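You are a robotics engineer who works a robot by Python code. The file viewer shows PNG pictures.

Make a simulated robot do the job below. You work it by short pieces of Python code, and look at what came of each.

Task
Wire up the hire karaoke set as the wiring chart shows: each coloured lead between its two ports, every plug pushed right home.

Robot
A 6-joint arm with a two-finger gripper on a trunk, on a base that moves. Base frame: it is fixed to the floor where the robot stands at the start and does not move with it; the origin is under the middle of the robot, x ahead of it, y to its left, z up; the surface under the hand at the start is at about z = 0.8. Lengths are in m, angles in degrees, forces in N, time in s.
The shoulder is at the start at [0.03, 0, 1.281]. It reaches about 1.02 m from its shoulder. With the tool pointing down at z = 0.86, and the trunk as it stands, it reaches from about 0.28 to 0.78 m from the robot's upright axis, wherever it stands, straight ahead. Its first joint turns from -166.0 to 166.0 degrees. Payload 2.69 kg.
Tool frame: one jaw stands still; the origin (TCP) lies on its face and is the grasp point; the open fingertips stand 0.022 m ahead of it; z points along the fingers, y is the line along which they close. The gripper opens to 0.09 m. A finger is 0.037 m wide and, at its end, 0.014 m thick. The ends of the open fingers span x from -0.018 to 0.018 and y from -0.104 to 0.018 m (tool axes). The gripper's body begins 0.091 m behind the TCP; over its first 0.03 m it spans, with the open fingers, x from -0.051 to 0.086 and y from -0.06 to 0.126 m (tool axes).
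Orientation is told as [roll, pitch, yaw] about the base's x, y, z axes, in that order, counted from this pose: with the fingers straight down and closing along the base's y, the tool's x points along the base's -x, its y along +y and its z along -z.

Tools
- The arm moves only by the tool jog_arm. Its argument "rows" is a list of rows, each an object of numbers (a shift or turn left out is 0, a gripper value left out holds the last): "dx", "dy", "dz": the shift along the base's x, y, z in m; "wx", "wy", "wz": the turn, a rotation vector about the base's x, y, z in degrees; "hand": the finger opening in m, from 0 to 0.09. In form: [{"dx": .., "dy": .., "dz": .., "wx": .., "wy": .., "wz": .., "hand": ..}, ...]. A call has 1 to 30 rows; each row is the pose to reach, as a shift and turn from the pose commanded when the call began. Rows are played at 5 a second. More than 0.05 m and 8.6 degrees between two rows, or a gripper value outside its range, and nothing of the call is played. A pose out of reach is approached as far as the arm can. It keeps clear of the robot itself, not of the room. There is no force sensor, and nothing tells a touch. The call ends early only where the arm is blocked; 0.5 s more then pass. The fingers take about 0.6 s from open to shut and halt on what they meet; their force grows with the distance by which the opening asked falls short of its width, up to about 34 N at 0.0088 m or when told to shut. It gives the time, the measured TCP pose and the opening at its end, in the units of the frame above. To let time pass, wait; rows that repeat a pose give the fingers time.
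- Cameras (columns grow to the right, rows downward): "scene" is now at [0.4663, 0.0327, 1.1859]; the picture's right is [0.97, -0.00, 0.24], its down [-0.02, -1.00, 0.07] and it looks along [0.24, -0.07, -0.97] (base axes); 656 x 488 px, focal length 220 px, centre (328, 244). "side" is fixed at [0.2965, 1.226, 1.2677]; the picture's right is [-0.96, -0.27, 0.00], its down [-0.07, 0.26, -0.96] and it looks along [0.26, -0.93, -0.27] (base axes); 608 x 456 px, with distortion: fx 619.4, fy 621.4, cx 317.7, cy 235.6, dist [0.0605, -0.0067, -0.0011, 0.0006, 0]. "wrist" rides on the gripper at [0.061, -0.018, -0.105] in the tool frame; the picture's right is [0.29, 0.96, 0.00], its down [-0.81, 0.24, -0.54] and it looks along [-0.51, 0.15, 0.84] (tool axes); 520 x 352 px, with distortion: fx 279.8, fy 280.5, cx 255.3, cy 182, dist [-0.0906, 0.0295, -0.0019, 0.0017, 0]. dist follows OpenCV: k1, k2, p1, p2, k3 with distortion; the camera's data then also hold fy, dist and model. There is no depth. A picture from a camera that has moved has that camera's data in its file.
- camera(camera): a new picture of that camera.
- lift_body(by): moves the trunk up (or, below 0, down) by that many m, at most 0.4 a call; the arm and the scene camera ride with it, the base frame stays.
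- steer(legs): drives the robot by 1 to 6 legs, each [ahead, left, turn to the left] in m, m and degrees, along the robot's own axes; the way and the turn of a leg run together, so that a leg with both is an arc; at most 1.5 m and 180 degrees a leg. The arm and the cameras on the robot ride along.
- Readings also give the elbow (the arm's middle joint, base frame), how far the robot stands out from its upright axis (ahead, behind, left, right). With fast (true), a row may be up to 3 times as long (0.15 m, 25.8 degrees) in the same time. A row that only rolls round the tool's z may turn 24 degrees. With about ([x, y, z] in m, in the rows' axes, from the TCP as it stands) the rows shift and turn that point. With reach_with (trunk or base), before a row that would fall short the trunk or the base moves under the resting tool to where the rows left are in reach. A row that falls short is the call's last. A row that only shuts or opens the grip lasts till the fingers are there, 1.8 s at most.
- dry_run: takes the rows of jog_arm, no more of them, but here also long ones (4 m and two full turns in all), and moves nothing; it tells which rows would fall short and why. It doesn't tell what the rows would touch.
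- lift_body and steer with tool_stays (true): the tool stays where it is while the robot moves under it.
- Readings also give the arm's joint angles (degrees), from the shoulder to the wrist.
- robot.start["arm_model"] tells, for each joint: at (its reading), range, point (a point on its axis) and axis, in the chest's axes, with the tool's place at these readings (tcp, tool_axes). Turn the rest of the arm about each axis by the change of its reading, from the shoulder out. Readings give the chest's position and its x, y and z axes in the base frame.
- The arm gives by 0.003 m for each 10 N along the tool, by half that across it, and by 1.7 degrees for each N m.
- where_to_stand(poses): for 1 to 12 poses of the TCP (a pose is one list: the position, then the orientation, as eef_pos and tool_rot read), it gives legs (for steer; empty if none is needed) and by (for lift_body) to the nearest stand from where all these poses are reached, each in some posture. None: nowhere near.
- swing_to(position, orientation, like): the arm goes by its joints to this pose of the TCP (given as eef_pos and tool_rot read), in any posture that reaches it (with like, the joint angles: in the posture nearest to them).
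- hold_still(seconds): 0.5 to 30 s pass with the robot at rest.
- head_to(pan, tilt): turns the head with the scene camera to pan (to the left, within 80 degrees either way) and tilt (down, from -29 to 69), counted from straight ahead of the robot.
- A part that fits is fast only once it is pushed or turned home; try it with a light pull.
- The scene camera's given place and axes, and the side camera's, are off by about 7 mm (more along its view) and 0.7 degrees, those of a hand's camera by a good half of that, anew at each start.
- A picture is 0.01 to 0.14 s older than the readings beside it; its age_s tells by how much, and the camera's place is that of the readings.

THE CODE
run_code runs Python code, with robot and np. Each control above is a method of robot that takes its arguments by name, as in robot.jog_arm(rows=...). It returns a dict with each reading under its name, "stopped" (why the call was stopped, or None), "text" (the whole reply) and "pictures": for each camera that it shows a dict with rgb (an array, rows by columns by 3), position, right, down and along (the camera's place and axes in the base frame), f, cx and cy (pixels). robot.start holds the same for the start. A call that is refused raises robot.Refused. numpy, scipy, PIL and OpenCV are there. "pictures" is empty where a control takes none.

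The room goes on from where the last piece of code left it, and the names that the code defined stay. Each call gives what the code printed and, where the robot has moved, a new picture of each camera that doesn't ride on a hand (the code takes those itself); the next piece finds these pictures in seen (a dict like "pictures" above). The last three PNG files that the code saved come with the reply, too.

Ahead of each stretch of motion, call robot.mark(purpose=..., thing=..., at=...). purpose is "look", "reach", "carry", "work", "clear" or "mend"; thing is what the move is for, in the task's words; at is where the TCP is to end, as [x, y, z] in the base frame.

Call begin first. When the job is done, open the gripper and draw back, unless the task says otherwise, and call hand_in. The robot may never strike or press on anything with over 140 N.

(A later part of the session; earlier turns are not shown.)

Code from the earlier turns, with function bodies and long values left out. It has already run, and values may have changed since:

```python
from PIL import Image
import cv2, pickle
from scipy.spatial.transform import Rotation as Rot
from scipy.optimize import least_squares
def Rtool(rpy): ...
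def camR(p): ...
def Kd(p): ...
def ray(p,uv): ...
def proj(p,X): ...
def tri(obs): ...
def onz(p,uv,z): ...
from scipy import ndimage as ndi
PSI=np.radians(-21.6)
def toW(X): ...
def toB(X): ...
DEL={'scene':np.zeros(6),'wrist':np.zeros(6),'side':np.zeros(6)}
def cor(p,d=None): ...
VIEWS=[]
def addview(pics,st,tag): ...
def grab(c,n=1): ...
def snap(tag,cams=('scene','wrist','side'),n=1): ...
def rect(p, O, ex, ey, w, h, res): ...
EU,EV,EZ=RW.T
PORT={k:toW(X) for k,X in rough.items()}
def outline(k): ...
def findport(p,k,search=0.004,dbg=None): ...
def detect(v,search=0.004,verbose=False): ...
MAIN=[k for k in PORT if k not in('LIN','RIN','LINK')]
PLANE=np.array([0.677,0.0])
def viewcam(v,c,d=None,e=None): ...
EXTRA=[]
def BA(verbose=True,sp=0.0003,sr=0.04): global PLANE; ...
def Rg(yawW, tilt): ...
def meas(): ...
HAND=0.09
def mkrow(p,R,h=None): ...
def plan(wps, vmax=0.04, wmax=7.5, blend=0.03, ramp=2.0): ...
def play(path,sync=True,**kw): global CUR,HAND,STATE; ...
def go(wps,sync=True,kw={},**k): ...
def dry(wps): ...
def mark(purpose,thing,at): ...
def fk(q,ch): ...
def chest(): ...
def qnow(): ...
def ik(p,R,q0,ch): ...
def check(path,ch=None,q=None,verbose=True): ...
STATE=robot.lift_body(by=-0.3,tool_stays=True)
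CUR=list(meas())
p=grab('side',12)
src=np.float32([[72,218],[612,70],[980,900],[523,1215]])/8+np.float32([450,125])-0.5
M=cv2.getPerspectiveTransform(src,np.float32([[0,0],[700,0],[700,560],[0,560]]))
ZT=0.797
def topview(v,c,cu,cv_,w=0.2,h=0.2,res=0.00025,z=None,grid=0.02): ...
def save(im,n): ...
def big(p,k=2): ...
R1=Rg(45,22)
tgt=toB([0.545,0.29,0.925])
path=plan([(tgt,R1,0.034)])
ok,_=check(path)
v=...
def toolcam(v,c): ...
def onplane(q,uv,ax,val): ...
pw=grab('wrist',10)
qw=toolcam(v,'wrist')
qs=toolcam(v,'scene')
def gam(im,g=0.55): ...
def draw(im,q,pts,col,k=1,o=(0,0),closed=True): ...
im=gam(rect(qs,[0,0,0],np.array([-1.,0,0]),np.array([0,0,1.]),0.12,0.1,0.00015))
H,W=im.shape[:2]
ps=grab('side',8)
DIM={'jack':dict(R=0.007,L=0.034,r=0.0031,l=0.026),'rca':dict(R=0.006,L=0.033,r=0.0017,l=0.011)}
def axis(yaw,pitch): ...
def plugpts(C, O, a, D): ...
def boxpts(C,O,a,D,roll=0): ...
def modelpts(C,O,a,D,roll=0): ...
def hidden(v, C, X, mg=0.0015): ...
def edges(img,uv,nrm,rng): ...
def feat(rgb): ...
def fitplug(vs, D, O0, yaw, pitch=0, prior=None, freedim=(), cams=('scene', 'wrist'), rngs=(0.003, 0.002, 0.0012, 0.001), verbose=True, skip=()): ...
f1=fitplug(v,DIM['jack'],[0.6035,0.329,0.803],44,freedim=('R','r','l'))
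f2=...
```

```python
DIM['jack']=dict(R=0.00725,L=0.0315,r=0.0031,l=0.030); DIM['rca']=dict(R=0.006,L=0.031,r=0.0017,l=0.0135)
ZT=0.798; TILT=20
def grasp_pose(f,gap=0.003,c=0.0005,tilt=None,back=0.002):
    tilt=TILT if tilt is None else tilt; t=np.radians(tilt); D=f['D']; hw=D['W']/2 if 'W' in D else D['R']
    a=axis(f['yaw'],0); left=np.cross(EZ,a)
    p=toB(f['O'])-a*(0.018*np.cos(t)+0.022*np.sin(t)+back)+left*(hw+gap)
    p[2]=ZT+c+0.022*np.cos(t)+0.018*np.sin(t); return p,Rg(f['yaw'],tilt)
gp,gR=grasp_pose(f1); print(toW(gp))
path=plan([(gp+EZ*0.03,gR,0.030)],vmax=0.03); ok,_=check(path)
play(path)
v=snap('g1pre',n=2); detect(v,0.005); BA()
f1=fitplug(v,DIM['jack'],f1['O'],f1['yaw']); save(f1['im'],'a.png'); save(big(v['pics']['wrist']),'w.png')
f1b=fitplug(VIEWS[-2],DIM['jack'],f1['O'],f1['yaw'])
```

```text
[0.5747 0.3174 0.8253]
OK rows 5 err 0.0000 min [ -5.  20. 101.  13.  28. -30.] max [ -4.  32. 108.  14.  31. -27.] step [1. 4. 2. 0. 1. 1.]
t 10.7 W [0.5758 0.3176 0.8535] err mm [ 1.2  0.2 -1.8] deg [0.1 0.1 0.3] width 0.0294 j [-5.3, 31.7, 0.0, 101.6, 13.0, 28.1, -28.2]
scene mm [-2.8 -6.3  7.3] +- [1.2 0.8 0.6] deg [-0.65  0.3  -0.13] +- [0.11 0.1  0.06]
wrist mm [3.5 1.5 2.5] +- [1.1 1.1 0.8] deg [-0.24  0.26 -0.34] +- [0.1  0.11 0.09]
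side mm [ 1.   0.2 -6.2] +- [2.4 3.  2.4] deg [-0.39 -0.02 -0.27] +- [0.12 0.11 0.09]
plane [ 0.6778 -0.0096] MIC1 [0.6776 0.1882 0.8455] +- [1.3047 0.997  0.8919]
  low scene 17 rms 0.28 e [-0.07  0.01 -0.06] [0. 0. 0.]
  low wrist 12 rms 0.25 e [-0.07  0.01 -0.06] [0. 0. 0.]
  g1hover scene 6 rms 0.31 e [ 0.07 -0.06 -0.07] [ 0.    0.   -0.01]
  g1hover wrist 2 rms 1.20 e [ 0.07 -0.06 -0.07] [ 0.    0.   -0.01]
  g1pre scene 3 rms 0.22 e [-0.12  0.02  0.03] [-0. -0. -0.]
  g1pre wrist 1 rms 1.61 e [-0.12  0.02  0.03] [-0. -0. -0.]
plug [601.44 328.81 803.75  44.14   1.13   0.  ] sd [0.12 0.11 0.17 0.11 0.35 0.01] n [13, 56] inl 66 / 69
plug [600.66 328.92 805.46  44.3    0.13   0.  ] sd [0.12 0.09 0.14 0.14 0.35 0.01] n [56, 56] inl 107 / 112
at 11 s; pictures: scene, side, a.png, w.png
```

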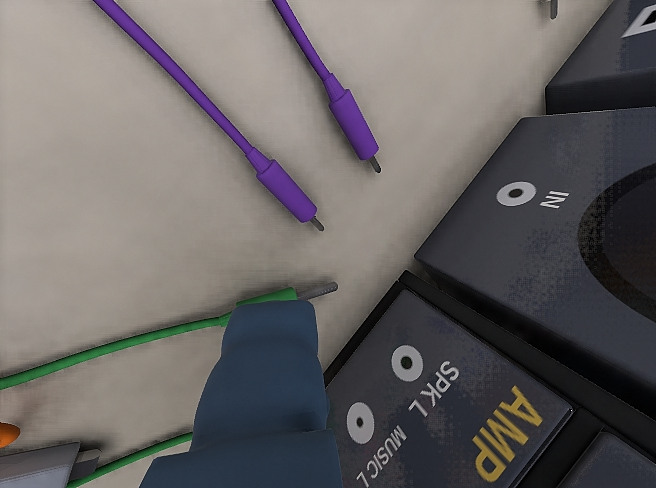

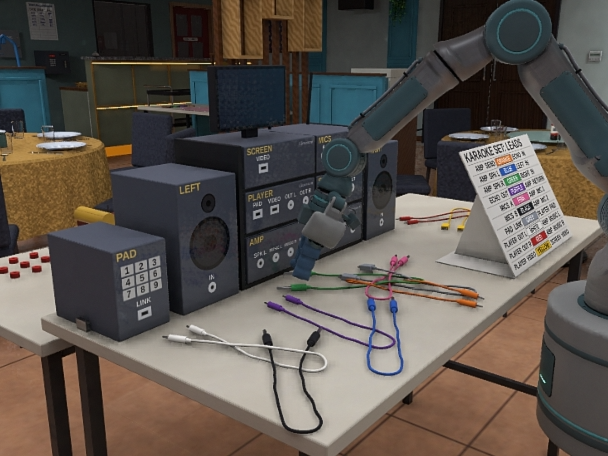

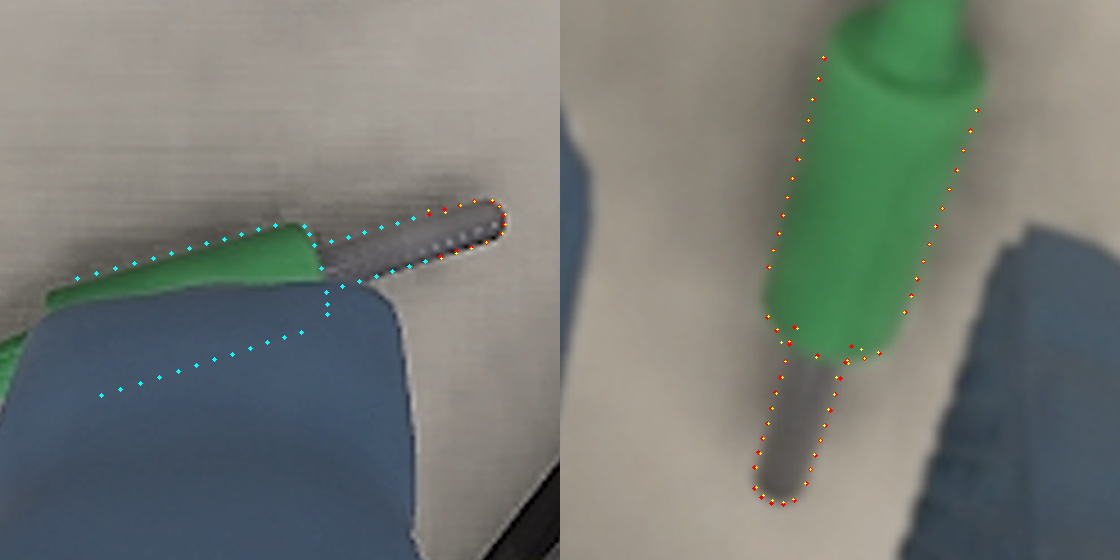

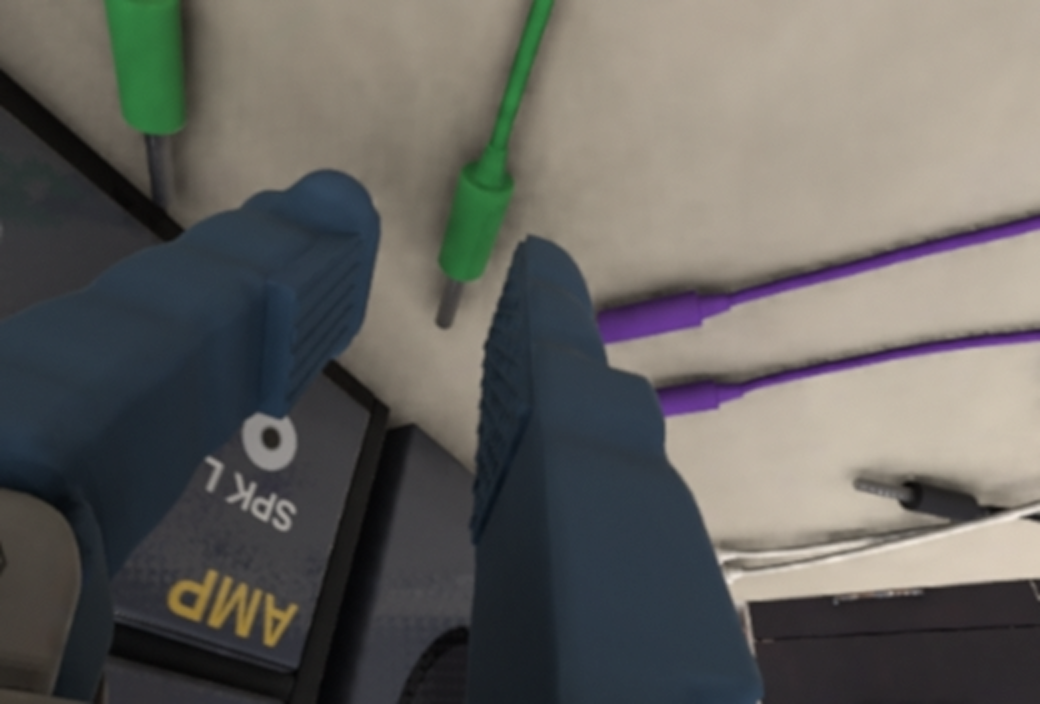

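```python
for c in DEL: DEL[c]=np.r_[DEL[c][:6],np.zeros(5)]
def cor(p,d=None):
    d=DEL[p['cam']] if d is None else d
    if '_R' not in p: p['_R']=camR(p)
    R=p['_R']; q=dict(p); del q['_R']; R2=R@Rot.from_rotvec(d[3:6]).as_matrix()
    q['position']=p['position']+R@d[:3]; q['right'],q['down'],q['along']=R2.T
    q['fy']=p.get('fy',p['f'])*(1+d[6]+d[10]); q['f']=p['f']*(1+d[6]); q['cx']=p['cx']+d[7]*100; q['cy']=p['cy']+d[8]*100
    q['dist']=np.array(p.get('dist',np.zeros(5)),float)+[d[9],0,0,0,0]
    return q
NC=11
def BA(verbose=True,sp=0.0003,sr=0.04,last=4):
    global PLANE
    keys=list(PORT); vs=[v for v in VIEWS if v['obs']]; cams=['scene','wrist','side']
    groups=[]; sideseen=False; m0=3*NC
    for i,v in enumerate(vs):
        for c in cams:
            if c=='side' and sideseen: continue
            ks=[k for (cc,k) in v['obs'] if cc==c]
            if ks:
                if c=='side': sideseen=True
                sig=np.array([(0.08+0.08*v['obs'][(c,k)]['sv'][0])/v['obs'][(c,k)]['fr']**3 for k in ks])
                groups.append((i,c,np.array([keys.index(k) for k in ks]),np.array([v['obs'][(c,k)]['uv'] for k in ks]),sig))
    n0=m0+3*len(keys)+2
    x0=np.r_[np.concatenate([DEL[c] for c in cams]),np.concatenate([PORT[k] for k in keys]),PLANE,np.concatenate([v.get('e',np.zeros(6)) for v in vs])]
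    pri=np.r_[[.005,.005,.008],[np.radians(.6)]*3,[.003,.01,.01,.001,.0005],[.003,.003,.005],[np.radians(.4)]*3,[.005,.015,.015,.005,.001],[.005,.005,.008],[np.radians(.6)]*3,[.005,.015,.015,.005,.001]]
    mi=[keys.index(k) for k in MAIN]; se=np.r_[[sp]*3,[np.radians(sr)]*3]
    def gres(x,g):
        i,c,ki,uv,sig=g; Pp=x[m0:n0-2].reshape(-1,3); j=cams.index(c)
        q=viewcam(vs[i],c,x[NC*j:NC*j+NC],x[n0+6*i:n0+6*i+6]); return ((proj(q,toB(Pp[ki]))-uv)/sig[:,None]).ravel()
    def pres(x):
        Pp=x[m0:n0-2].reshape(-1,3)
        out=[x[:m0]/pri,(x[n0:].reshape(-1,6)/se).ravel(),(Pp[mi,0]-x[n0-2]-x[n0-1]*(Pp[mi,1]-0.17))/0.0003]
        for f_ in EXTRA: out.append(f_(x[:NC],x[NC:2*NC]))
        return np.concatenate(out)
    x=x0.copy(); h=1e-6
    for it in range(3):
        Hh=np.zeros((len(x),len(x))); gg=np.zeros(len(x)); allr=[]
        for g in groups:
            i,c,ki,uv,sig=g; j=cams.index(c); r0=gres(x,g); allr.append(r0); J=np.zeros((len(r0),len(x)))
            for col in list(range(NC*j,NC*j+NC))+list(range(n0+6*i,n0+6*i+6)):
                x1=x.copy(); x1[col]+=h; J[:,col]=(gres(x1,g)-r0)/h
            for a_ in range(3):
                x1=x.copy(); x1[m0+3*ki+a_]+=h; d=((gres(x1,g)-r0)/h).reshape(-1,2)
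                for m_,kk in enumerate(ki): J[2*m_:2*m_+2,m0+3*kk+a_]=d[m_]
            w=1/(1+(r0/(2.5 if it>0 else 8))**2); cols=np.flatnonzero(abs(J).sum(0)); Jc=J[:,cols]
            Hh[np.ix_(cols,cols)]+=Jc.T@(Jc*w[:,None]); gg[cols]+=Jc.T@(w*r0)
        r0=pres(x); J=np.zeros((len(r0),len(x)))
        for col in range(n0):
            x1=x.copy(); x1[col]+=h; J[:,col]=(pres(x1)-r0)/h
        for col in range(n0,len(x)): J[m0+col-n0,col]=1/se[(col-n0)%6]
        Hh+=J.T@J+np.eye(len(x))*1e2; gg+=J.T@r0
        x=x-np.linalg.solve(Hh,gg)
    sd_=np.sqrt(np.diag(np.linalg.inv(Hh)))
    for j,c in enumerate(cams): DEL[c]=x[NC*j:NC*j+NC].copy()
    for i,k in enumerate(keys): PORT[k]=x[m0+3*i:m0+3+3*i].copy()
    PLANE=x[n0-2:n0].copy()
    for i,v in enumerate(vs): v['e']=x[n0+6*i:n0+6*i+6].copy()
    if verbose:
        for j,c in enumerate(cams[:2]): print(c,'mm',(DEL[c][:3]*1e3).round(1),'+-',(sd_[NC*j:NC*j+3]*1e3).round(1),'deg',np.degrees(DEL[c][3:6]).round(2),'intr',(DEL[c][6:]*100).round(2))
        print('plane',PLANE,'MIC1',PORT['MIC1'],'+-',(sd_[m0+3*keys.index('MIC1'):][:3]*1e3).round(2))
        for g,r_ in list(zip(groups,allr))[-last:]: print(' ',vs[g[0]]['tag'],g[1],len(g[2]),'rms %.2f'%np.sqrt(np.mean(r_**2)),'e',(vs[g[0]]['e'][:3]*1e3).round(2),np.degrees(vs[g[0]]['e'][3:]).round(2))
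BA(last=12); BA()
f1=fitplug([VIEWS[-2],VIEWS[-1]],DIM['jack'],f1['O'],f1['yaw'])
fitplug(VIEWS[-2],DIM['jack'],f1['O'],f1['yaw']); fitplug(VIEWS[-1],DIM['jack'],f1['O'],f1['yaw']);
print(toolcam(v,'wrist')['position'],toolcam(v,'scene')['position'])
```

```text
scene mm [-3.3 -7.1  6.8] +- [1.2 0.9 1.1] deg [-0.57  0.11 -0.13] intr [-0.   -0.72 -0.65  0.   -0.02]
wrist mm [4.4 0.9 2. ] +- [1.1 1.  1.2] deg [ 0.05  0.14 -0.3 ] intr [ 0.3  -0.15 -1.66 -0.18 -0.07]
plane [ 0.6774 -0.0099] MIC1 [0.6771 0.1882 0.8453] +- [1.31 0.9  0.98]
  start scene 19 rms 0.18 e [ 0.1  -0.02  0.05] [ 0.   -0.    0.01]
  start wrist 12 rms 0.24 e [ 0.1  -0.02  0.05] [ 0.   -0.    0.01]
  start side 20 rms 0.30 e [ 0.1  -0.02  0.05] [ 0.   -0.    0.01]
  head scene 17 rms 0.28 e [-0.04  0.04  0.06] [-0.01 -0.    0.  ]
  head wrist 12 rms 0.41 e [-0.04  0.04  0.06] [-0.01 -0.    0.  ]
  low scene 17 rms 0.26 e [-0.07  0.01 -0.06] [0.   0.01 0.  ]
  low wrist 12 rms 0.25 e [-0.07  0.01 -0.06] [0.   0.01 0.  ]
  g1hover scene 6 rms 0.32 e [ 0.11 -0.01 -0.08] [ 0.01 -0.   -0.  ]
  g1hover wrist 2 rms 0.86 e [ 0.11 -0.01 -0.08] [ 0.01 -0.   -0.  ]
  g1pre scene 3 rms 0.31 e [-0.09 -0.03  0.03] [ 0.   -0.   -0.01]
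  g1pre wrist 1 rms 2.14 e [-0.09 -0.03  0.03] [ 0.   -0.   -0.01]
scene mm [-3.3 -7.1  6.8] +- [1.2 0.9 1.1] deg [-0.57  0.11 -0.13] intr [-0.   -0.72 -0.66  0.   -0.02]
wrist mm [4.4 0.9 2. ] +- [1.1 1.  1.2] deg [ 0.05  0.14 -0.31] intr [ 0.3  -0.15 -1.66 -0.18 -0.07]
plane [ 0.6774 -0.0099] MIC1 [0.6771 0.1882 0.8453] +- [1.31 0.9  0.98]
  g1hover scene 6 rms 0.32 e [ 0.11 -0.01 -0.08] [ 0.01 -0.   -0.  ]
  g1hover wrist 2 rms 0.84 e [ 0.11 -0.01 -0.08] [ 0.01 -0.   -0.  ]
  g1pre scene 3 rms 0.30 e [-0.09 -0.03  0.03] [ 0.   -0.   -0.01]
  g1pre wrist 1 rms 2.16 e [-0.09 -0.03  0.03] [ 0.   -0.   -0.01]
plug [600.72 328.9  803.91  44.32   0.69   0.  ] sd [0.08 0.07 0.11 0.1  0.26 0.01] n [56, 56, 13, 56] inl 123 / 181
plug [600.14 329.02 805.04  44.26   0.17   0.  ] sd [0.12 0.09 0.14 0.14 0.34 0.01] n [56, 56] inl 107 / 112
plug [600.78 328.76 803.34  44.07   1.36   0.  ] sd [0.13 0.13 0.18 0.12 0.38 0.01] n [14, 56] inl 64 / 70
[ 0.0607 -0.0147 -0.1039] [-0.0119  0.0766 -0.0551]
at 11 s; pictures: none, as the robot has not moved
```

```python
gp,gR=grasp_pose(f1,c=0.0)
path=plan([(gp,gR)],vmax=0.015); path+=[(gp,gR,HAND)]
play(path)
v=snap('g1down',n=2)
f2=fitplug(v,DIM['jack'],f1['O'],f1['yaw'])
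def intool(v,f):
    return (toB(f['O'])-v['pos'])@v['R'], axis(f['yaw'],f['pitch'])@v['R']
print(intool(v,f2))
save(np.hstack([f2['im'],cv2.resize(gam(v['pics']['wrist']['rgb'][60:260,150:350],0.7),(560,560),interpolation=cv2.INTER_CUBIC)]),'a.png')
play([(CUR[0],CUR[1],0.0)]*2,sync=False)
v=snap('g1closed',n=2)
f3=fitplug(v,DIM['jack'],f2['O']+toW(np.cross(EZ,axis(f2['yaw'],0)))*0.003,f2['yaw']); print(intool(v,f3))
save(np.hstack([f3['im'],cv2.resize(gam(v['pics']['wrist']['rgb'][60:260,150:350],0.7),(560,560),interpolation=cv2.INTER_CUBIC)]),'b.png')
```

```text
t 11.8 W [0.5747 0.3184 0.8264] err mm [0.1 0.7 1.6] deg [ 0.1  0.1 -0.2] width 0.0294 j [-5.5, 34.0, 0.0, 102.6, 14.0, 24.8, -28.9]
plug [598.53 326.97 804.67  44.17   0.24   0.  ] sd [0.15 0.14 0.14 0.11 0.32 0.01] n [17, 55] inl 57 / 72
(array([-0.0142, -0.0105,  0.0283]), array([-0.9411,  0.0007,  0.338 ]))
t 12.8 W [0.5748 0.3183 0.8264] err mm [ 0.  -0.1  0. ] deg [0. 0. 0.] width 0.0089 j [-5.5, 34.1, 0.0, 102.5, 14.0, 24.9, -28.8]
plug [596.84 329.41 805.83  41.6    1.46   0.  ] sd [0.17 0.15 0.15 0.29 0.38 0.01] n [19, 23] inl 31 / 42
(array([-0.0151, -0.0075,  0.0274]), array([-0.9472, -0.0442,  0.3175]))
at 13 s; pictures: scene, side, a.png, b.png
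```

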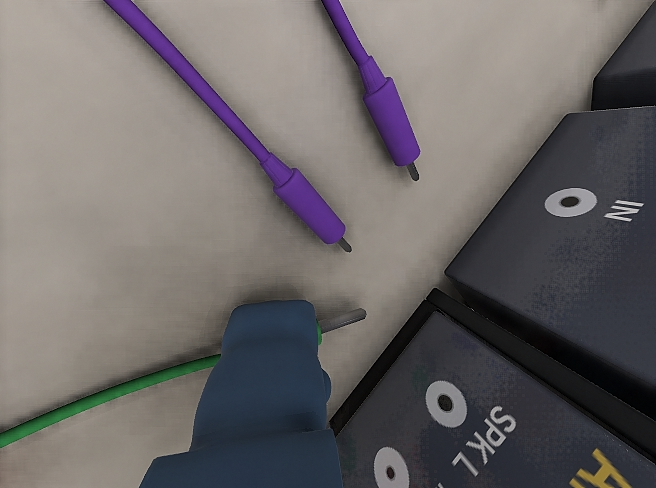

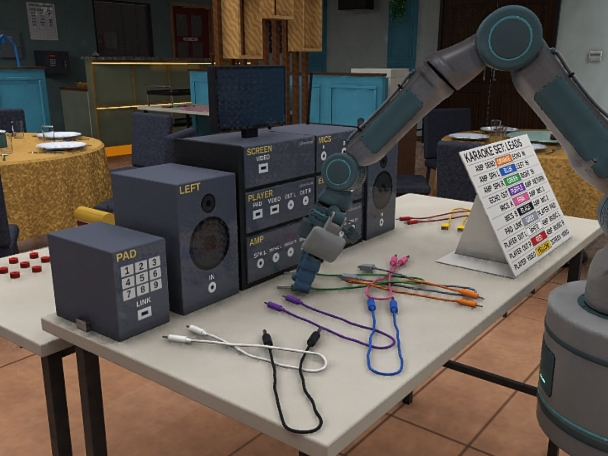

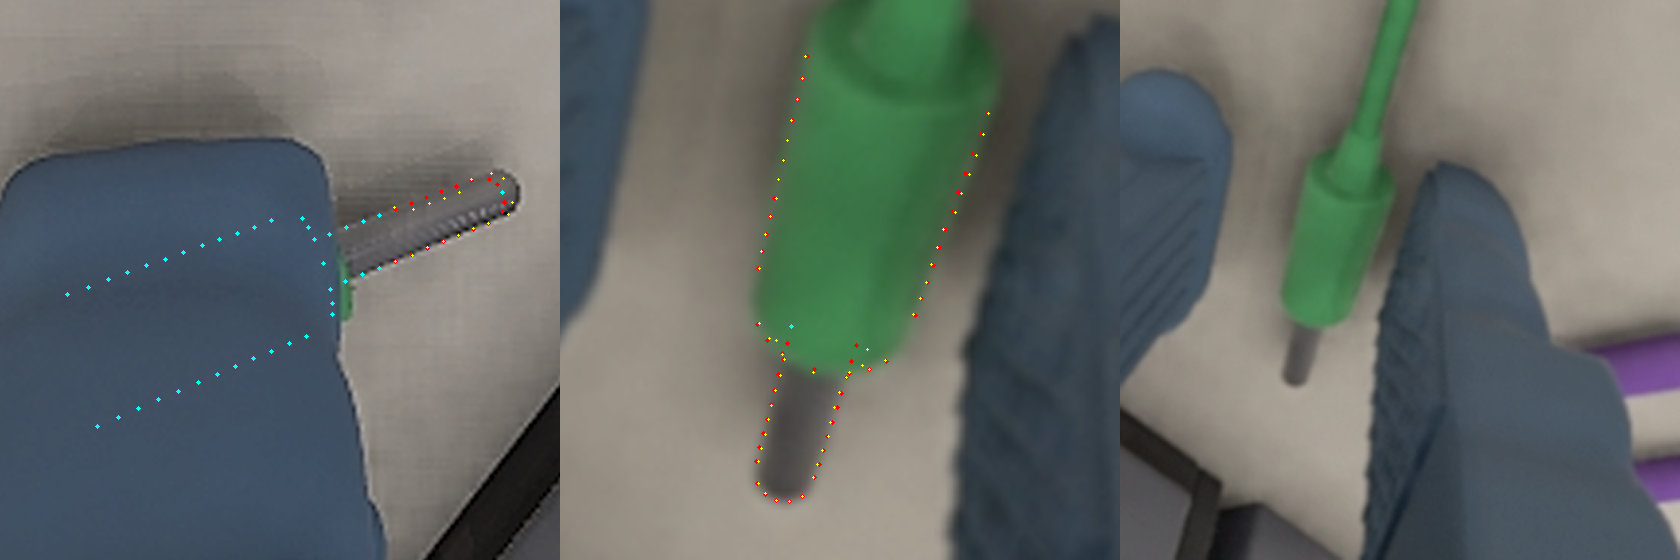

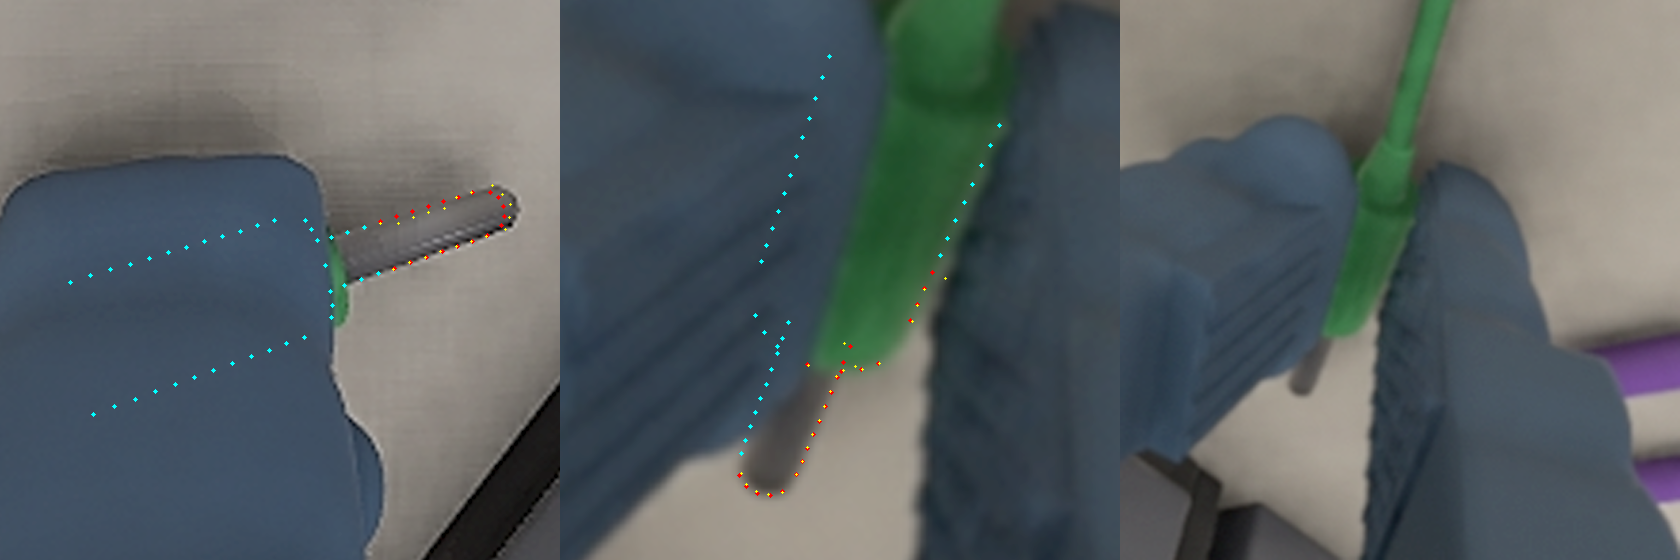

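```python
def hidden(v,C,X,mg=0.001):
    Ct=v['R'].T@(C-v['pos']); Xt=(X-v['pos'])@v['R']; t=np.linspace(0.02,1,120)[None,:,None]; L=Ct+(Xt[:,None]-Ct)*t
    x,y,z=L[...,0],L[...,1],L[...,2]; w=v['width']
    f1=(abs(x)<0.0178+mg)&(z<0.021+mg)&(y>0.0015)&(y<0.012+np.clip(0.02-z,0,0.03)*0.3)
    f2=(abs(x)<0.0185+mg)&(z<0.021+mg)&(y<-w-0.001+np.minimum(z-0.01,0)*0.25)&(y>-w-0.022)
    return (f1|f2).any(1)
ims=[]
for vv in VIEWS[3:6]:
    row=[]
    for c in('scene','wrist'):
        print(vv['tag'],c,end=' ')
        f=fitplug(vv,DIM['jack'],[0.6007,0.3289,0.805],44.2,cams=(c,),prior=lambda x:[(x[2]-805)/0.02,x[4]/0.02],rngs=(0.004,0.003,0.002,0.001,0.001)); row.append(f['im'])
    ims.append(np.vstack(row))
save(np.hstack(ims),'a.png')
for vv in VIEWS[3:]:
    print(vv['tag'],vv['pos'],[ (vv['R'].T@(vv['pics'][c]['position']-vv['pos'])*1e3).round(1) for c in('scene','wrist')],[vv['pics'][c]['age_s'] for c in('scene','wrist')],vv['pics']['wrist']['f'])
```

```text
g1hover scene plug [599.99 328.92 805.    44.27   0.     0.  ] sd [0.1  0.09 0.02 0.19 0.02 0.01] n [56] inl 56 / 56
g1hover wrist plug [600.49 329.32 805.    44.17   0.     0.  ] sd [0.12 0.11 0.02 0.16 0.02 0.01] n [56] inl 54 / 56
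g1pre scene plug [599.95 328.99 805.    44.09   0.     0.  ] sd [0.08 0.07 0.02 0.16 0.02 0.01] n [39] inl 36 / 39
g1pre wrist plug [599.5  327.42 805.    44.18   0.     0.  ] sd [0.09 0.09 0.02 0.12 0.02 0.01] n [56] inl 53 / 56
g1down scene plug [600.23 329.08 805.    44.27   0.     0.  ] sd [0.15 0.18 0.02 0.58 0.02 0.01] n [23] inl 20 / 23
g1down wrist plug [598.17 326.61 805.    44.15   0.     0.  ] sd [0.1  0.1  0.02 0.11 0.02 0.01] n [54] inl 50 / 54
g1hover [0.6107 0.069  0.9256] [array([-14.1,  73.6, -64. ]), array([  60.2,  -17.8, -105.5])] [0.054, 0.039] 279.8
g1pre [0.6523 0.0833 0.8535] [array([-13.9,  72.9, -64.5]), array([  61.1,  -19.4, -105.1])] [0.054, 0.038] 279.8
g1down [0.6516 0.0845 0.8264] [array([-13.4,  73.1, -63.8]), array([  63.4,  -19.1, -105.9])] [0.053, 0.038] 279.8
g1closed [0.6516 0.0844 0.8264] [array([-13.5,  73.1, -63.8]), array([  63.3,  -19.1, -105.9])] [0.053, 0.038] 279.8
at 13 s; pictures: a.png
```

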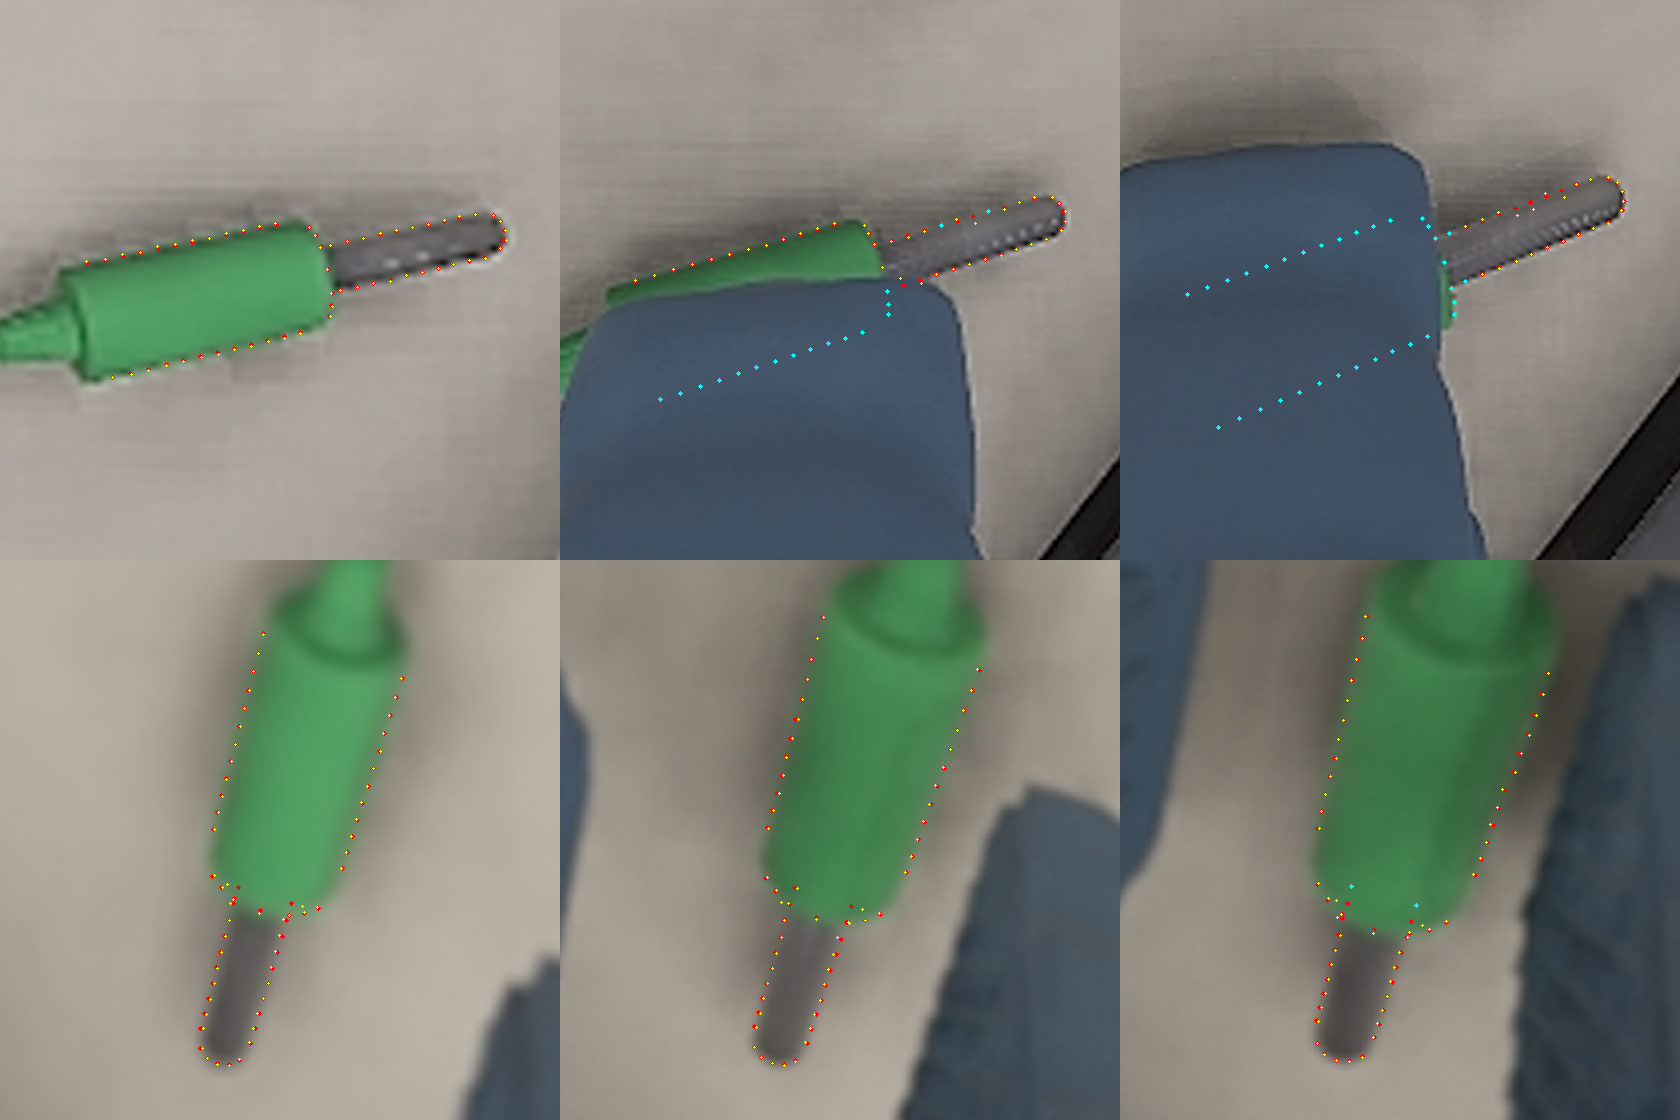

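```python
for vv in VIEWS[1:]:
    ps_,pw_=vv['pics']['scene'],vv['pics']['wrist']; Rs_,Rw_=camR(ps_),camR(pw_)
    if vv is VIEWS[1]: A0=(vv['R'].T@Rs_,vv['R'].T@Rw_,Rs_.T@Rw_)
    print(vv['tag'].ljust(9),'s/t',(vv['R'].T@(ps_['position']-vv['pos'])*1e3).round(1),Rot.from_matrix(vv['R'].T@Rs_@A0[0].T).as_rotvec(degrees=True).round(2),
      'w/t',(vv['R'].T@(pw_['position']-vv['pos'])*1e3).round(1),Rot.from_matrix(vv['R'].T@Rw_@A0[1].T).as_rotvec(degrees=True).round(2),
      'w/s',(Rs_.T@(pw_['position']-ps_['position'])*1e3).round(1),Rot.from_matrix(Rs_.T@Rw_@A0[2].T).as_rotvec(degrees=True).round(2))
for i in range(3):
    a=robot.camera(camera='wrist')['pictures']['wrist']; b=robot.camera(camera='scene')['pictures']['scene']; print(a['position'],a['along'],b['position'],b['along'])
print(STATE['text'])
```

```text
head      s/t [-12.9  73.2 -63.4] [0. 0. 0.] w/t [  63.4  -18.2 -105.3] [0. 0. 0.] w/s [-69.7 104.7 -10.6] [0. 0. 0.]
low       s/t [-12.8  73.3 -63.5] [ 0.02  0.   -0.  ] w/t [  63.4  -18.1 -105.4] [ 0.02 -0.   -0.  ] w/s [-69.6 104.6 -10.5] [0.01 0.01 0.  ]
g1hover   s/t [-14.1  73.6 -64. ] [0.02 0.1  0.02] w/t [  60.2  -17.8 -105.5] [0.02 0.06 0.06] w/s [-67.9 104.4  -9.8] [-0.    0.03  0.06]
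g1pre     s/t [-13.9  72.9 -64.5] [ 0.01 -0.01 -0.01] w/t [  61.1  -19.4 -105.1] [ 0.01 -0.08 -0.01] w/s [-68.7 104.9  -8.8] [-0.    0.07  0.02]
g1down    s/t [-13.4  73.1 -63.8] [ 0.01  0.07 -0.04] w/t [  63.4  -19.1 -105.9] [-0.04 -0.05 -0.02] w/s [-70.4 105.5 -10.4] [0.05 0.1  0.07]
g1closed  s/t [-13.5  73.1 -63.8] [-0.01  0.11 -0.04] w/t [  63.3  -19.1 -105.9] [-0.06 -0.01 -0.02] w/s [-70.4 105.3 -10.4] [0.05 0.1  0.07]
[0.5706 0.03   0.9042] [ 0.6508  0.441  -0.618 ] [0.6152 0.1483 0.8911] [ 0.5496 -0.2089 -0.8089]
[0.5706 0.03   0.9042] [ 0.6508  0.441  -0.618 ] [0.6152 0.1483 0.8911] [ 0.5496 -0.2089 -0.8089]
[0.5706 0.03   0.9042] [ 0.6508  0.441  -0.618 ] [0.6152 0.1483 0.8911] [ 0.5496 -0.2089 -0.8089]
clock: 12.8
eef_pos: [0.6516, 0.0844, 0.8264]
tool_rot: [0.1, -20.0, 22.5]
width: 0.0089
joint angles: [-5.5, 34.1, 0.0, 102.5, 14.0, 24.9, -28.8]
elbow: [0.2888, 0.0253, 1.2996]
joints allow a turn about the tool's z of: [200.0, -140.0]
trunk travel left (down, up): [-0.05, 0.49]
robot x, y, heading: [0.0007, 0.0009, 0.1]
stands out: [0.68, 0.27, 0.27, 0.27]
chest position: [0.0026, 0.0004, 0.9838]
chest axes: [[1.0, 0.0, -0.003], [0.0, 1.0, -0.0003], [0.003, 0.0003, 1.0]]
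head pan, tilt: [-8.0, 23.9]
at 13 s; pictures: none, as the robot has not moved
```

```python
NOM={}
for c in('scene','wrist'):
    NOM[c]=(np.mean([vv['R'].T@(vv['pics'][c]['position']-vv['pos']) for vv in VIEWS[2:6]],0),Rot.from_matrix([vv['R'].T@camR(vv['pics'][c]) for vv in VIEWS[2:6]]).mean().as_matrix())
def rigid(v,cams=('scene','wrist')):
    if 'raw' in v: return
    v['raw']=(v['pos'].copy(),v['R'].copy(),{c:(v['pics'][c]['position'].copy(),camR(v['pics'][c])) for c in cams})
    wt={'scene':0.5,'wrist':0.12}
    R=Rot.from_matrix([v['R']]+[camR(v['pics'][c])@NOM[c][1].T for c in cams]).mean([0.3]+[{'scene':0.45,'wrist':0.25}[c] for c in cams]).as_matrix()
    p=np.average([v['pos']]+[v['pics'][c]['position']-R@NOM[c][0] for c in cams],0,[0.38]+[wt[c] for c in cams])
    v['pos'],v['R']=p,R
    for c in cams:
        q=v['pics'][c]; q['position']=p+R@NOM[c][0]; q['_R']=R@NOM[c][1]; q['right'],q['down'],q['along']=q['_R'].T
rigid(VIEWS[0],('wrist',))
for vv in VIEWS[1:]: rigid(vv)
def snap(tag,cams=('scene','wrist','side'),n=3):
    v=addview({c:grab(c,n if c!='side' else 1) for c in cams},STATE,tag); rigid(v); return v
for vv in VIEWS[5:]: detect(vv)
BA(); 
for vv in VIEWS: detect(vv,0.003)
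BA(last=14)
for vv in VIEWS[3:6]:
    for c in('scene','wrist'):
        print(vv['tag'],c,end=' ')
        f=fitplug(vv,DIM['jack'],[0.6007,0.3289,0.805],44.2,cams=(c,),prior=lambda x:[(x[2]-805)/0.02,x[4]/0.02],rngs=(0.004,0.003,0.002,0.001,0.001))
v=VIEWS[-1]
print(toolcam(v,'wrist')['position'],toolcam(v,'scene')['position'])
```

```text
scene mm [-2.6 -6.9  7.3] +- [1.2 0.9 1. ] deg [-0.6   0.22 -0.16] intr [ 0.01 -0.26 -0.21  0.   -0.  ]
wrist mm [3.8 3.2 2.8] +- [1.1 1.  1.2] deg [ 0.1   0.23 -0.25] intr [ 0.2  -0.61 -0.57  0.02 -0.02]
plane [ 0.6775 -0.0079] MIC1 [0.6773 0.1888 0.8455] +- [1.28 0.84 0.93]
  g1down scene 3 rms 0.15 e [ 0.06  0.01 -0.08] [ 0.  0. -0.]
  g1down wrist 1 rms 0.08 e [ 0.06  0.01 -0.08] [ 0.  0. -0.]
  g1closed scene 3 rms 0.09 e [ 0.01  0.06 -0.11] [-0.  0.  0.]
  g1closed wrist 1 rms 0.06 e [ 0.01  0.06 -0.11] [-0.  0.  0.]
scene mm [-2.5 -6.9  7.3] +- [1.2 0.9 1. ] deg [-0.58  0.23 -0.17] intr [ 0.01 -0.25 -0.28  0.01  0.  ]
wrist mm [3.7 3.2 2.9] +- [1.1 1.  1.2] deg [ 0.09  0.24 -0.26] intr [ 0.23 -0.59 -0.59  0.03 -0.01]
plane [ 0.6776 -0.0082] MIC1 [0.6774 0.189  0.8454] +- [1.28 0.84 0.93]
  start wrist 12 rms 0.21 e [ 0.04 -0.03  0.04] [-0.   -0.01  0.  ]
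  start side 20 rms 0.20 e [ 0.04 -0.03  0.04] [-0.   -0.01  0.  ]
  head scene 17 rms 0.18 e [-0.01  0.01  0.  ] [ 0.   -0.    0.01]
  head wrist 12 rms 0.18 e [-0.01  0.01  0.  ] [ 0.   -0.    0.01]
  low scene 17 rms 0.18 e [-0.07  0.02 -0.04] [-0.    0.01  0.  ]
  low wrist 12 rms 0.21 e [-0.07  0.02 -0.04] [-0.    0.01  0.  ]
  g1hover scene 6 rms 0.12 e [ 0.09  0.03 -0.09] [-0.    0.01  0.  ]
  g1hover wrist 2 rms 0.11 e [ 0.09  0.03 -0.09] [-0.    0.01  0.  ]
  g1pre scene 3 rms 0.21 e [-0.11 -0.12  0.28] [ 0.01 -0.01 -0.01]
  g1pre wrist 1 rms 0.21 e [-0.11 -0.12  0.28] [ 0.01 -0.01 -0.01]
  g1down scene 3 rms 0.15 e [ 0.06  0.01 -0.08] [ 0.  0. -0.]
  g1down wrist 1 rms 0.09 e [ 0.06  0.01 -0.08] [ 0.  0. -0.]
  g1closed scene 3 rms 0.09 e [ 0.    0.07 -0.11] [-0.  0.  0.]
  g1closed wrist 1 rms 0.04 e [ 0.    0.07 -0.11] [-0.  0.  0.]
g1hover scene plug [600.63 329.52 805.    44.35   0.     0.  ] sd [0.1  0.09 0.02 0.19 0.02 0.01] n [56] inl 56 / 56
g1hover wrist plug [600.39 329.53 805.    44.28  -0.     0.  ] sd [0.12 0.11 0.02 0.16 0.02 0.01] n [56] inl 54 / 56
g1pre scene plug [600.58 329.55 805.    44.19   0.     0.  ] sd [0.08 0.07 0.02 0.16 0.02 0.01] n [39] inl 36 / 39
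g1pre wrist plug [600.18 329.41 805.    44.22   0.     0.  ] sd [0.09 0.08 0.02 0.11 0.02 0.01] n [56] inl 52 / 56
g1down scene plug [600.85 329.56 805.    44.39   0.     0.  ] sd [0.14 0.16 0.02 0.52 0.02 0.01] n [24] inl 21 / 24
g1down wrist plug [600.26 329.55 805.    44.24  -0.     0.  ] sd [0.1  0.09 0.02 0.11 0.02 0.01] n [54] inl 47 / 54
[ 0.0591 -0.0138 -0.1047] [-0.0124  0.0766 -0.0542]
at 13 s; pictures: none, as the robot has not moved
```

```python
import inspect
SIGK=0.4
_BA=BA
def BA(verbose=True,last=2):
    # tighter picture noise = looser pose noise on the same scale
    for vv in VIEWS:
        for o in vv['obs'].values():
            if 'fr0' not in o: o['fr0']=o['fr']; o['fr']=o['fr']*SIGK**(-1/3)
    _BA(verbose,sp=0.0003,sr=0.04,last=last)
BA()
v=VIEWS[-1]; v['pics']['scene']['rgb']=grab('scene',8)['rgb']; v['pics']['wrist']['rgb']=grab('wrist',12)['rgb']
f3=fitplug(v,DIM['jack'],[0.5985,0.3315,0.805],42); o,a_=intool(v,f3); print(o,a_, 'rear',o-a_*0.0315)
qw=toolcam(v,'wrist'); qs=toolcam(v,'scene')
im=gam(cv2.resize(v['pics']['wrist']['rgb'][80:240,150:310],None,fx=7,fy=7,interpolation=cv2.INTER_CUBIC),0.5)
draw(im,qw,[[.018,0,.022],[-.018,0,.022],[-.018,0,0],[.018,0,0]],(255,255,0),7,(150,80))
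draw(im,qw,[[.018,-.0089,.022],[-.018,-.0089,.022]],(255,0,0),7,(150,80))
draw(im,qw,[[.018,-.0089,.015],[-.018,-.0089,.015]],(255,0,255),7,(150,80))
save(im,'a.png')
im=gam(cv2.resize(v['pics']['scene']['rgb'][280:440,210:390],None,fx=6,fy=6,interpolation=cv2.INTER_CUBIC),0.5)
for zz in (0,0.01,0.02): draw(im,qs,[[.0,-.016,zz],[-.025,-.016,zz]],(255,0,0),6,(210,280))
draw(im,qs,[[-.018,-.016,-0.01],[-.018,-.016,0.03]],(255,0,0),6,(210,280))
draw(im,qs,[[.018,0.014,.022],[-.018,0.014,.022],[-.018,0.014,0],[.018,0.014,0]],(255,255,0),6,(210,280))
save(im,'b.png')
ps=grab('side',10); im=gam(cv2.resize(ps['rgb'][240:305,270:340],None,fx=14,fy=14,interpolation=cv2.INTER_CUBIC),0.6)
q=viewcam(v,'side'); draw(im,q,np.array([[.018,0.014,.022],[-.018,0.014,.022],[-.018,0.014,0],[.018,0.014,0]])@v['R'].T+v['pos'],(255,255,0),14,(270,240))
save(im,'c.png')
```

```text
scene mm [-2.8 -7.6  7.1] +- [1.  0.5 0.8] deg [-0.58  0.17 -0.15] intr [ 0.01 -0.33 -0.42  0.01  0.  ]
wrist mm [4.4 3.  2.8] +- [0.8 0.8 0.9] deg [ 0.18  0.22 -0.23] intr [ 0.21 -0.54 -0.9   0.04 -0.04]
plane [ 0.6769 -0.0073] MIC1 [0.6767 0.1891 0.8452] +- [0.99 0.69 0.66]
  g1closed scene 3 rms 0.12 e [ 0.02  0.04 -0.11] [-0.01  0.01  0.  ]
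  g1closed wrist 1 rms 0.14 e [ 0.02  0.04 -0.11] [-0.01  0.01  0.  ]
plug [597.63 331.8  806.25  41.58   1.26   0.  ] sd [0.11 0.09 0.1  0.21 0.28 0.01] n [24, 25] inl 43 / 49
[-0.0175 -0.0062  0.0277] [-0.9462 -0.045   0.3203] rear [ 0.0123 -0.0048  0.0176]
at 13 s; pictures: a.png, b.png, c.png
```

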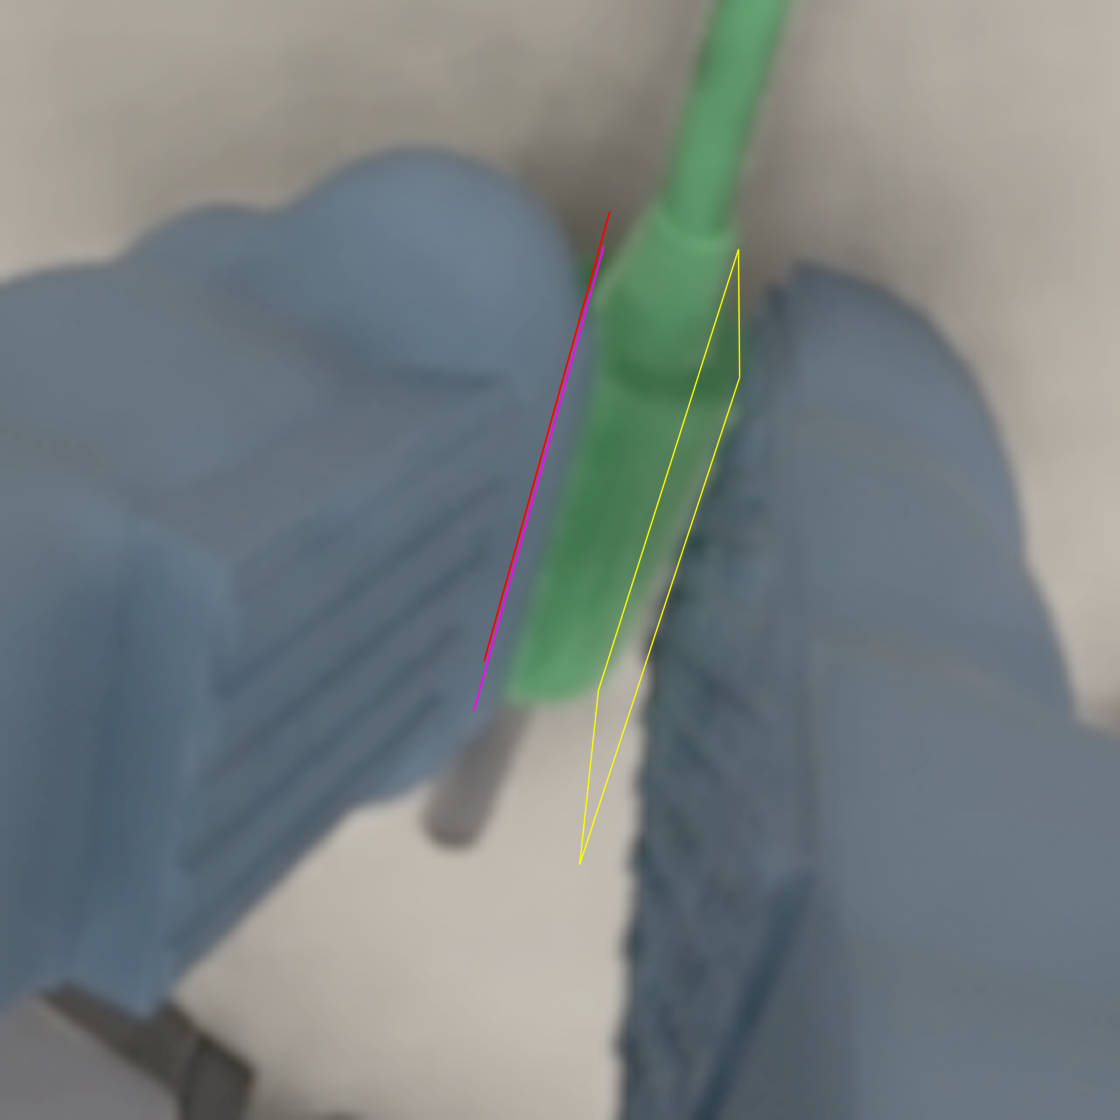

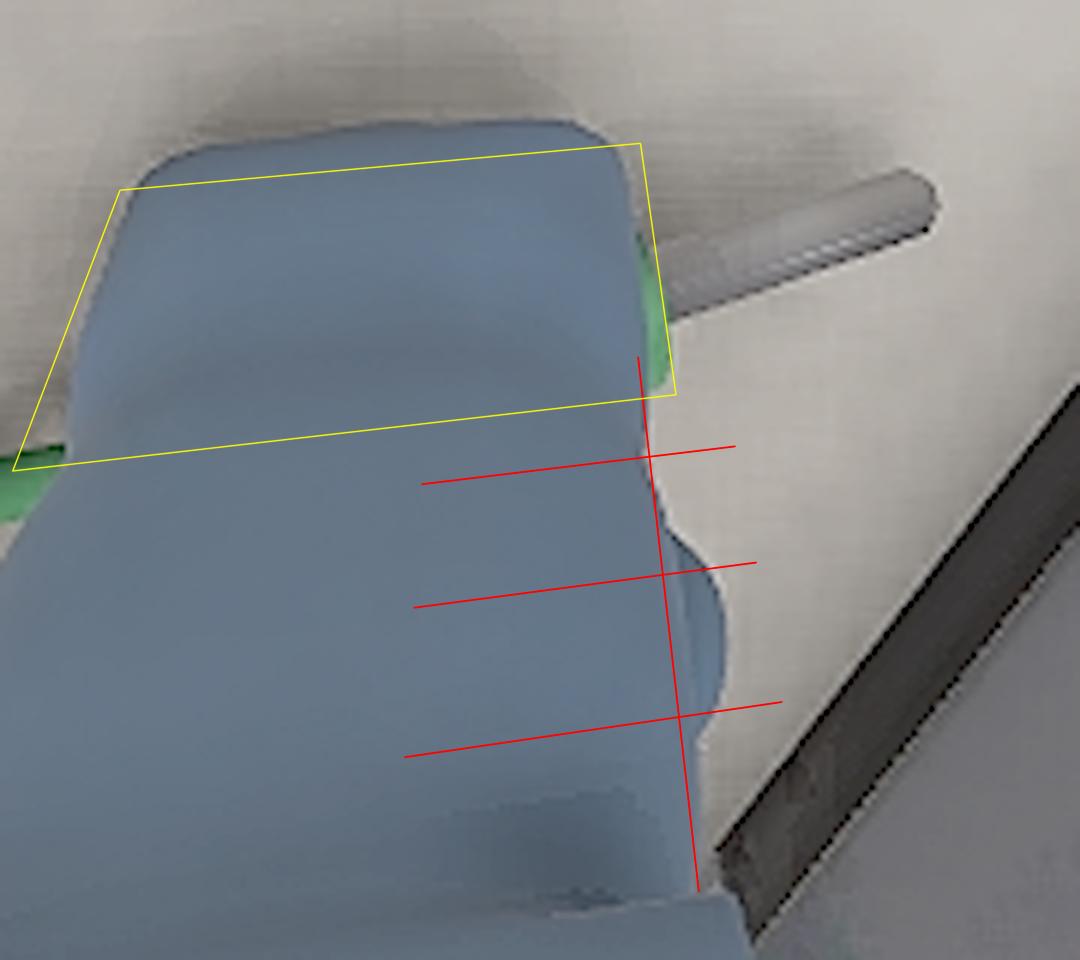

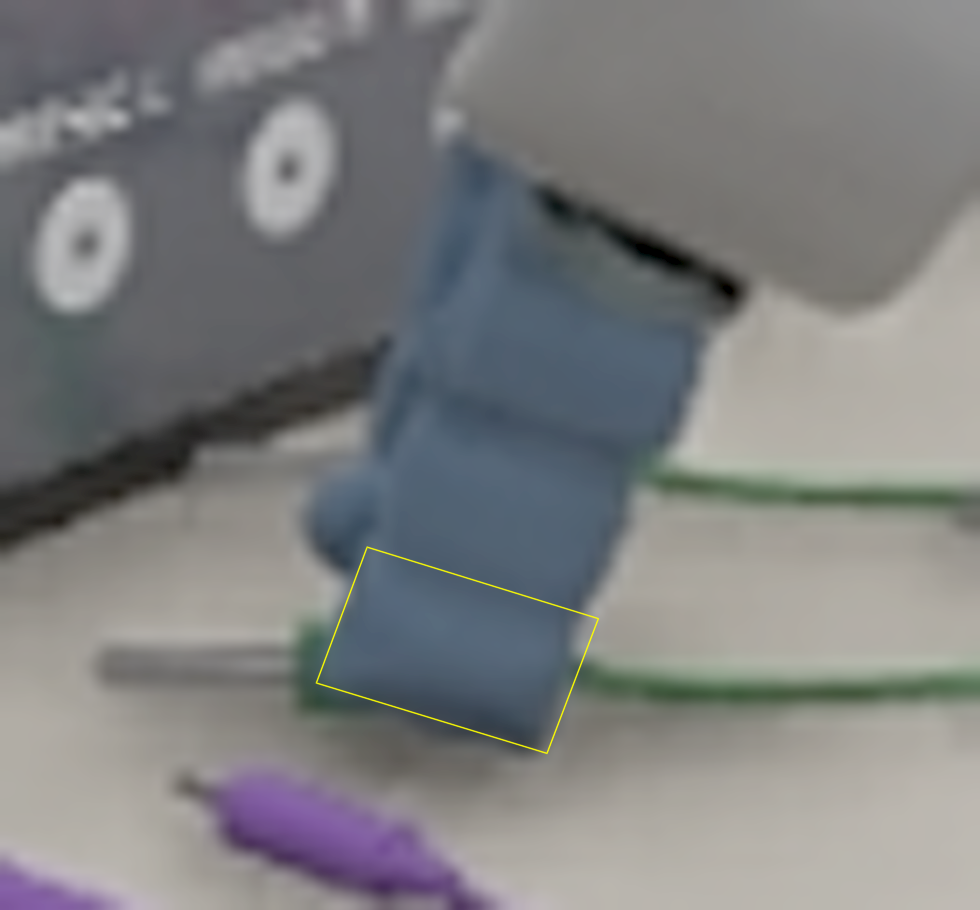

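```python
qd=toolcam(v,'side')
S_=[(qs,(np.array([(670,530),(700,562),(720,595),(726,640),(720,690),(700,730)])+.5)/6-.5+[210,280]),
(qd,(np.array([(365,462),(335,472),(310,495),(303,520),(312,548),(335,565)])+.5)/14-.5+[270,240]),
(qw,(np.array([(300,195),(350,158),(420,145),(490,165),(550,220),(580,280),(595,350),(550,520),(505,690),(460,760),(400,795)])+.5)/7-.5+[150,80])]
def rs(x):
    y,z,a1,a2,r_=x; out=[]; C=np.c_[np.linspace(-a1,a2,200),np.full(200,y),np.full(200,z)]
    for q,uv in S_:
        for d in ray(q,uv):
            w=C-q['position']*1e3; out.append(np.linalg.norm(w-np.outer(w@d,d),axis=1).min()-r_)
    return np.array(out)
sol=least_squares(rs,[-15,8,14,14,7]); print(sol.x,sol.fun.round(1))
# the same bar at 34 mm and at 90 mm opening, from the wrist pictures
save(np.hstack([gam(cv2.resize(VIEWS[i]['pics']['wrist']['rgb'][:,:340],None,fx=2.4,fy=2.4,interpolation=cv2.INTER_CUBIC),0.45) for i in(2,-1)]),'a.png')
```

```text
[-18.1114   6.3843  12.0181  13.733    9.7554] [-0.1  0.2  0.5  0.4  0.1 -0.4 -0.6 -0.3  0.4  0.6 -0.1 -1.5  0.4  0.4  0.2 -0.1 -0.5 -0.4  0.4  0.6  0.8 -0.1 -0.8]
at 13 s; pictures: a.png
```

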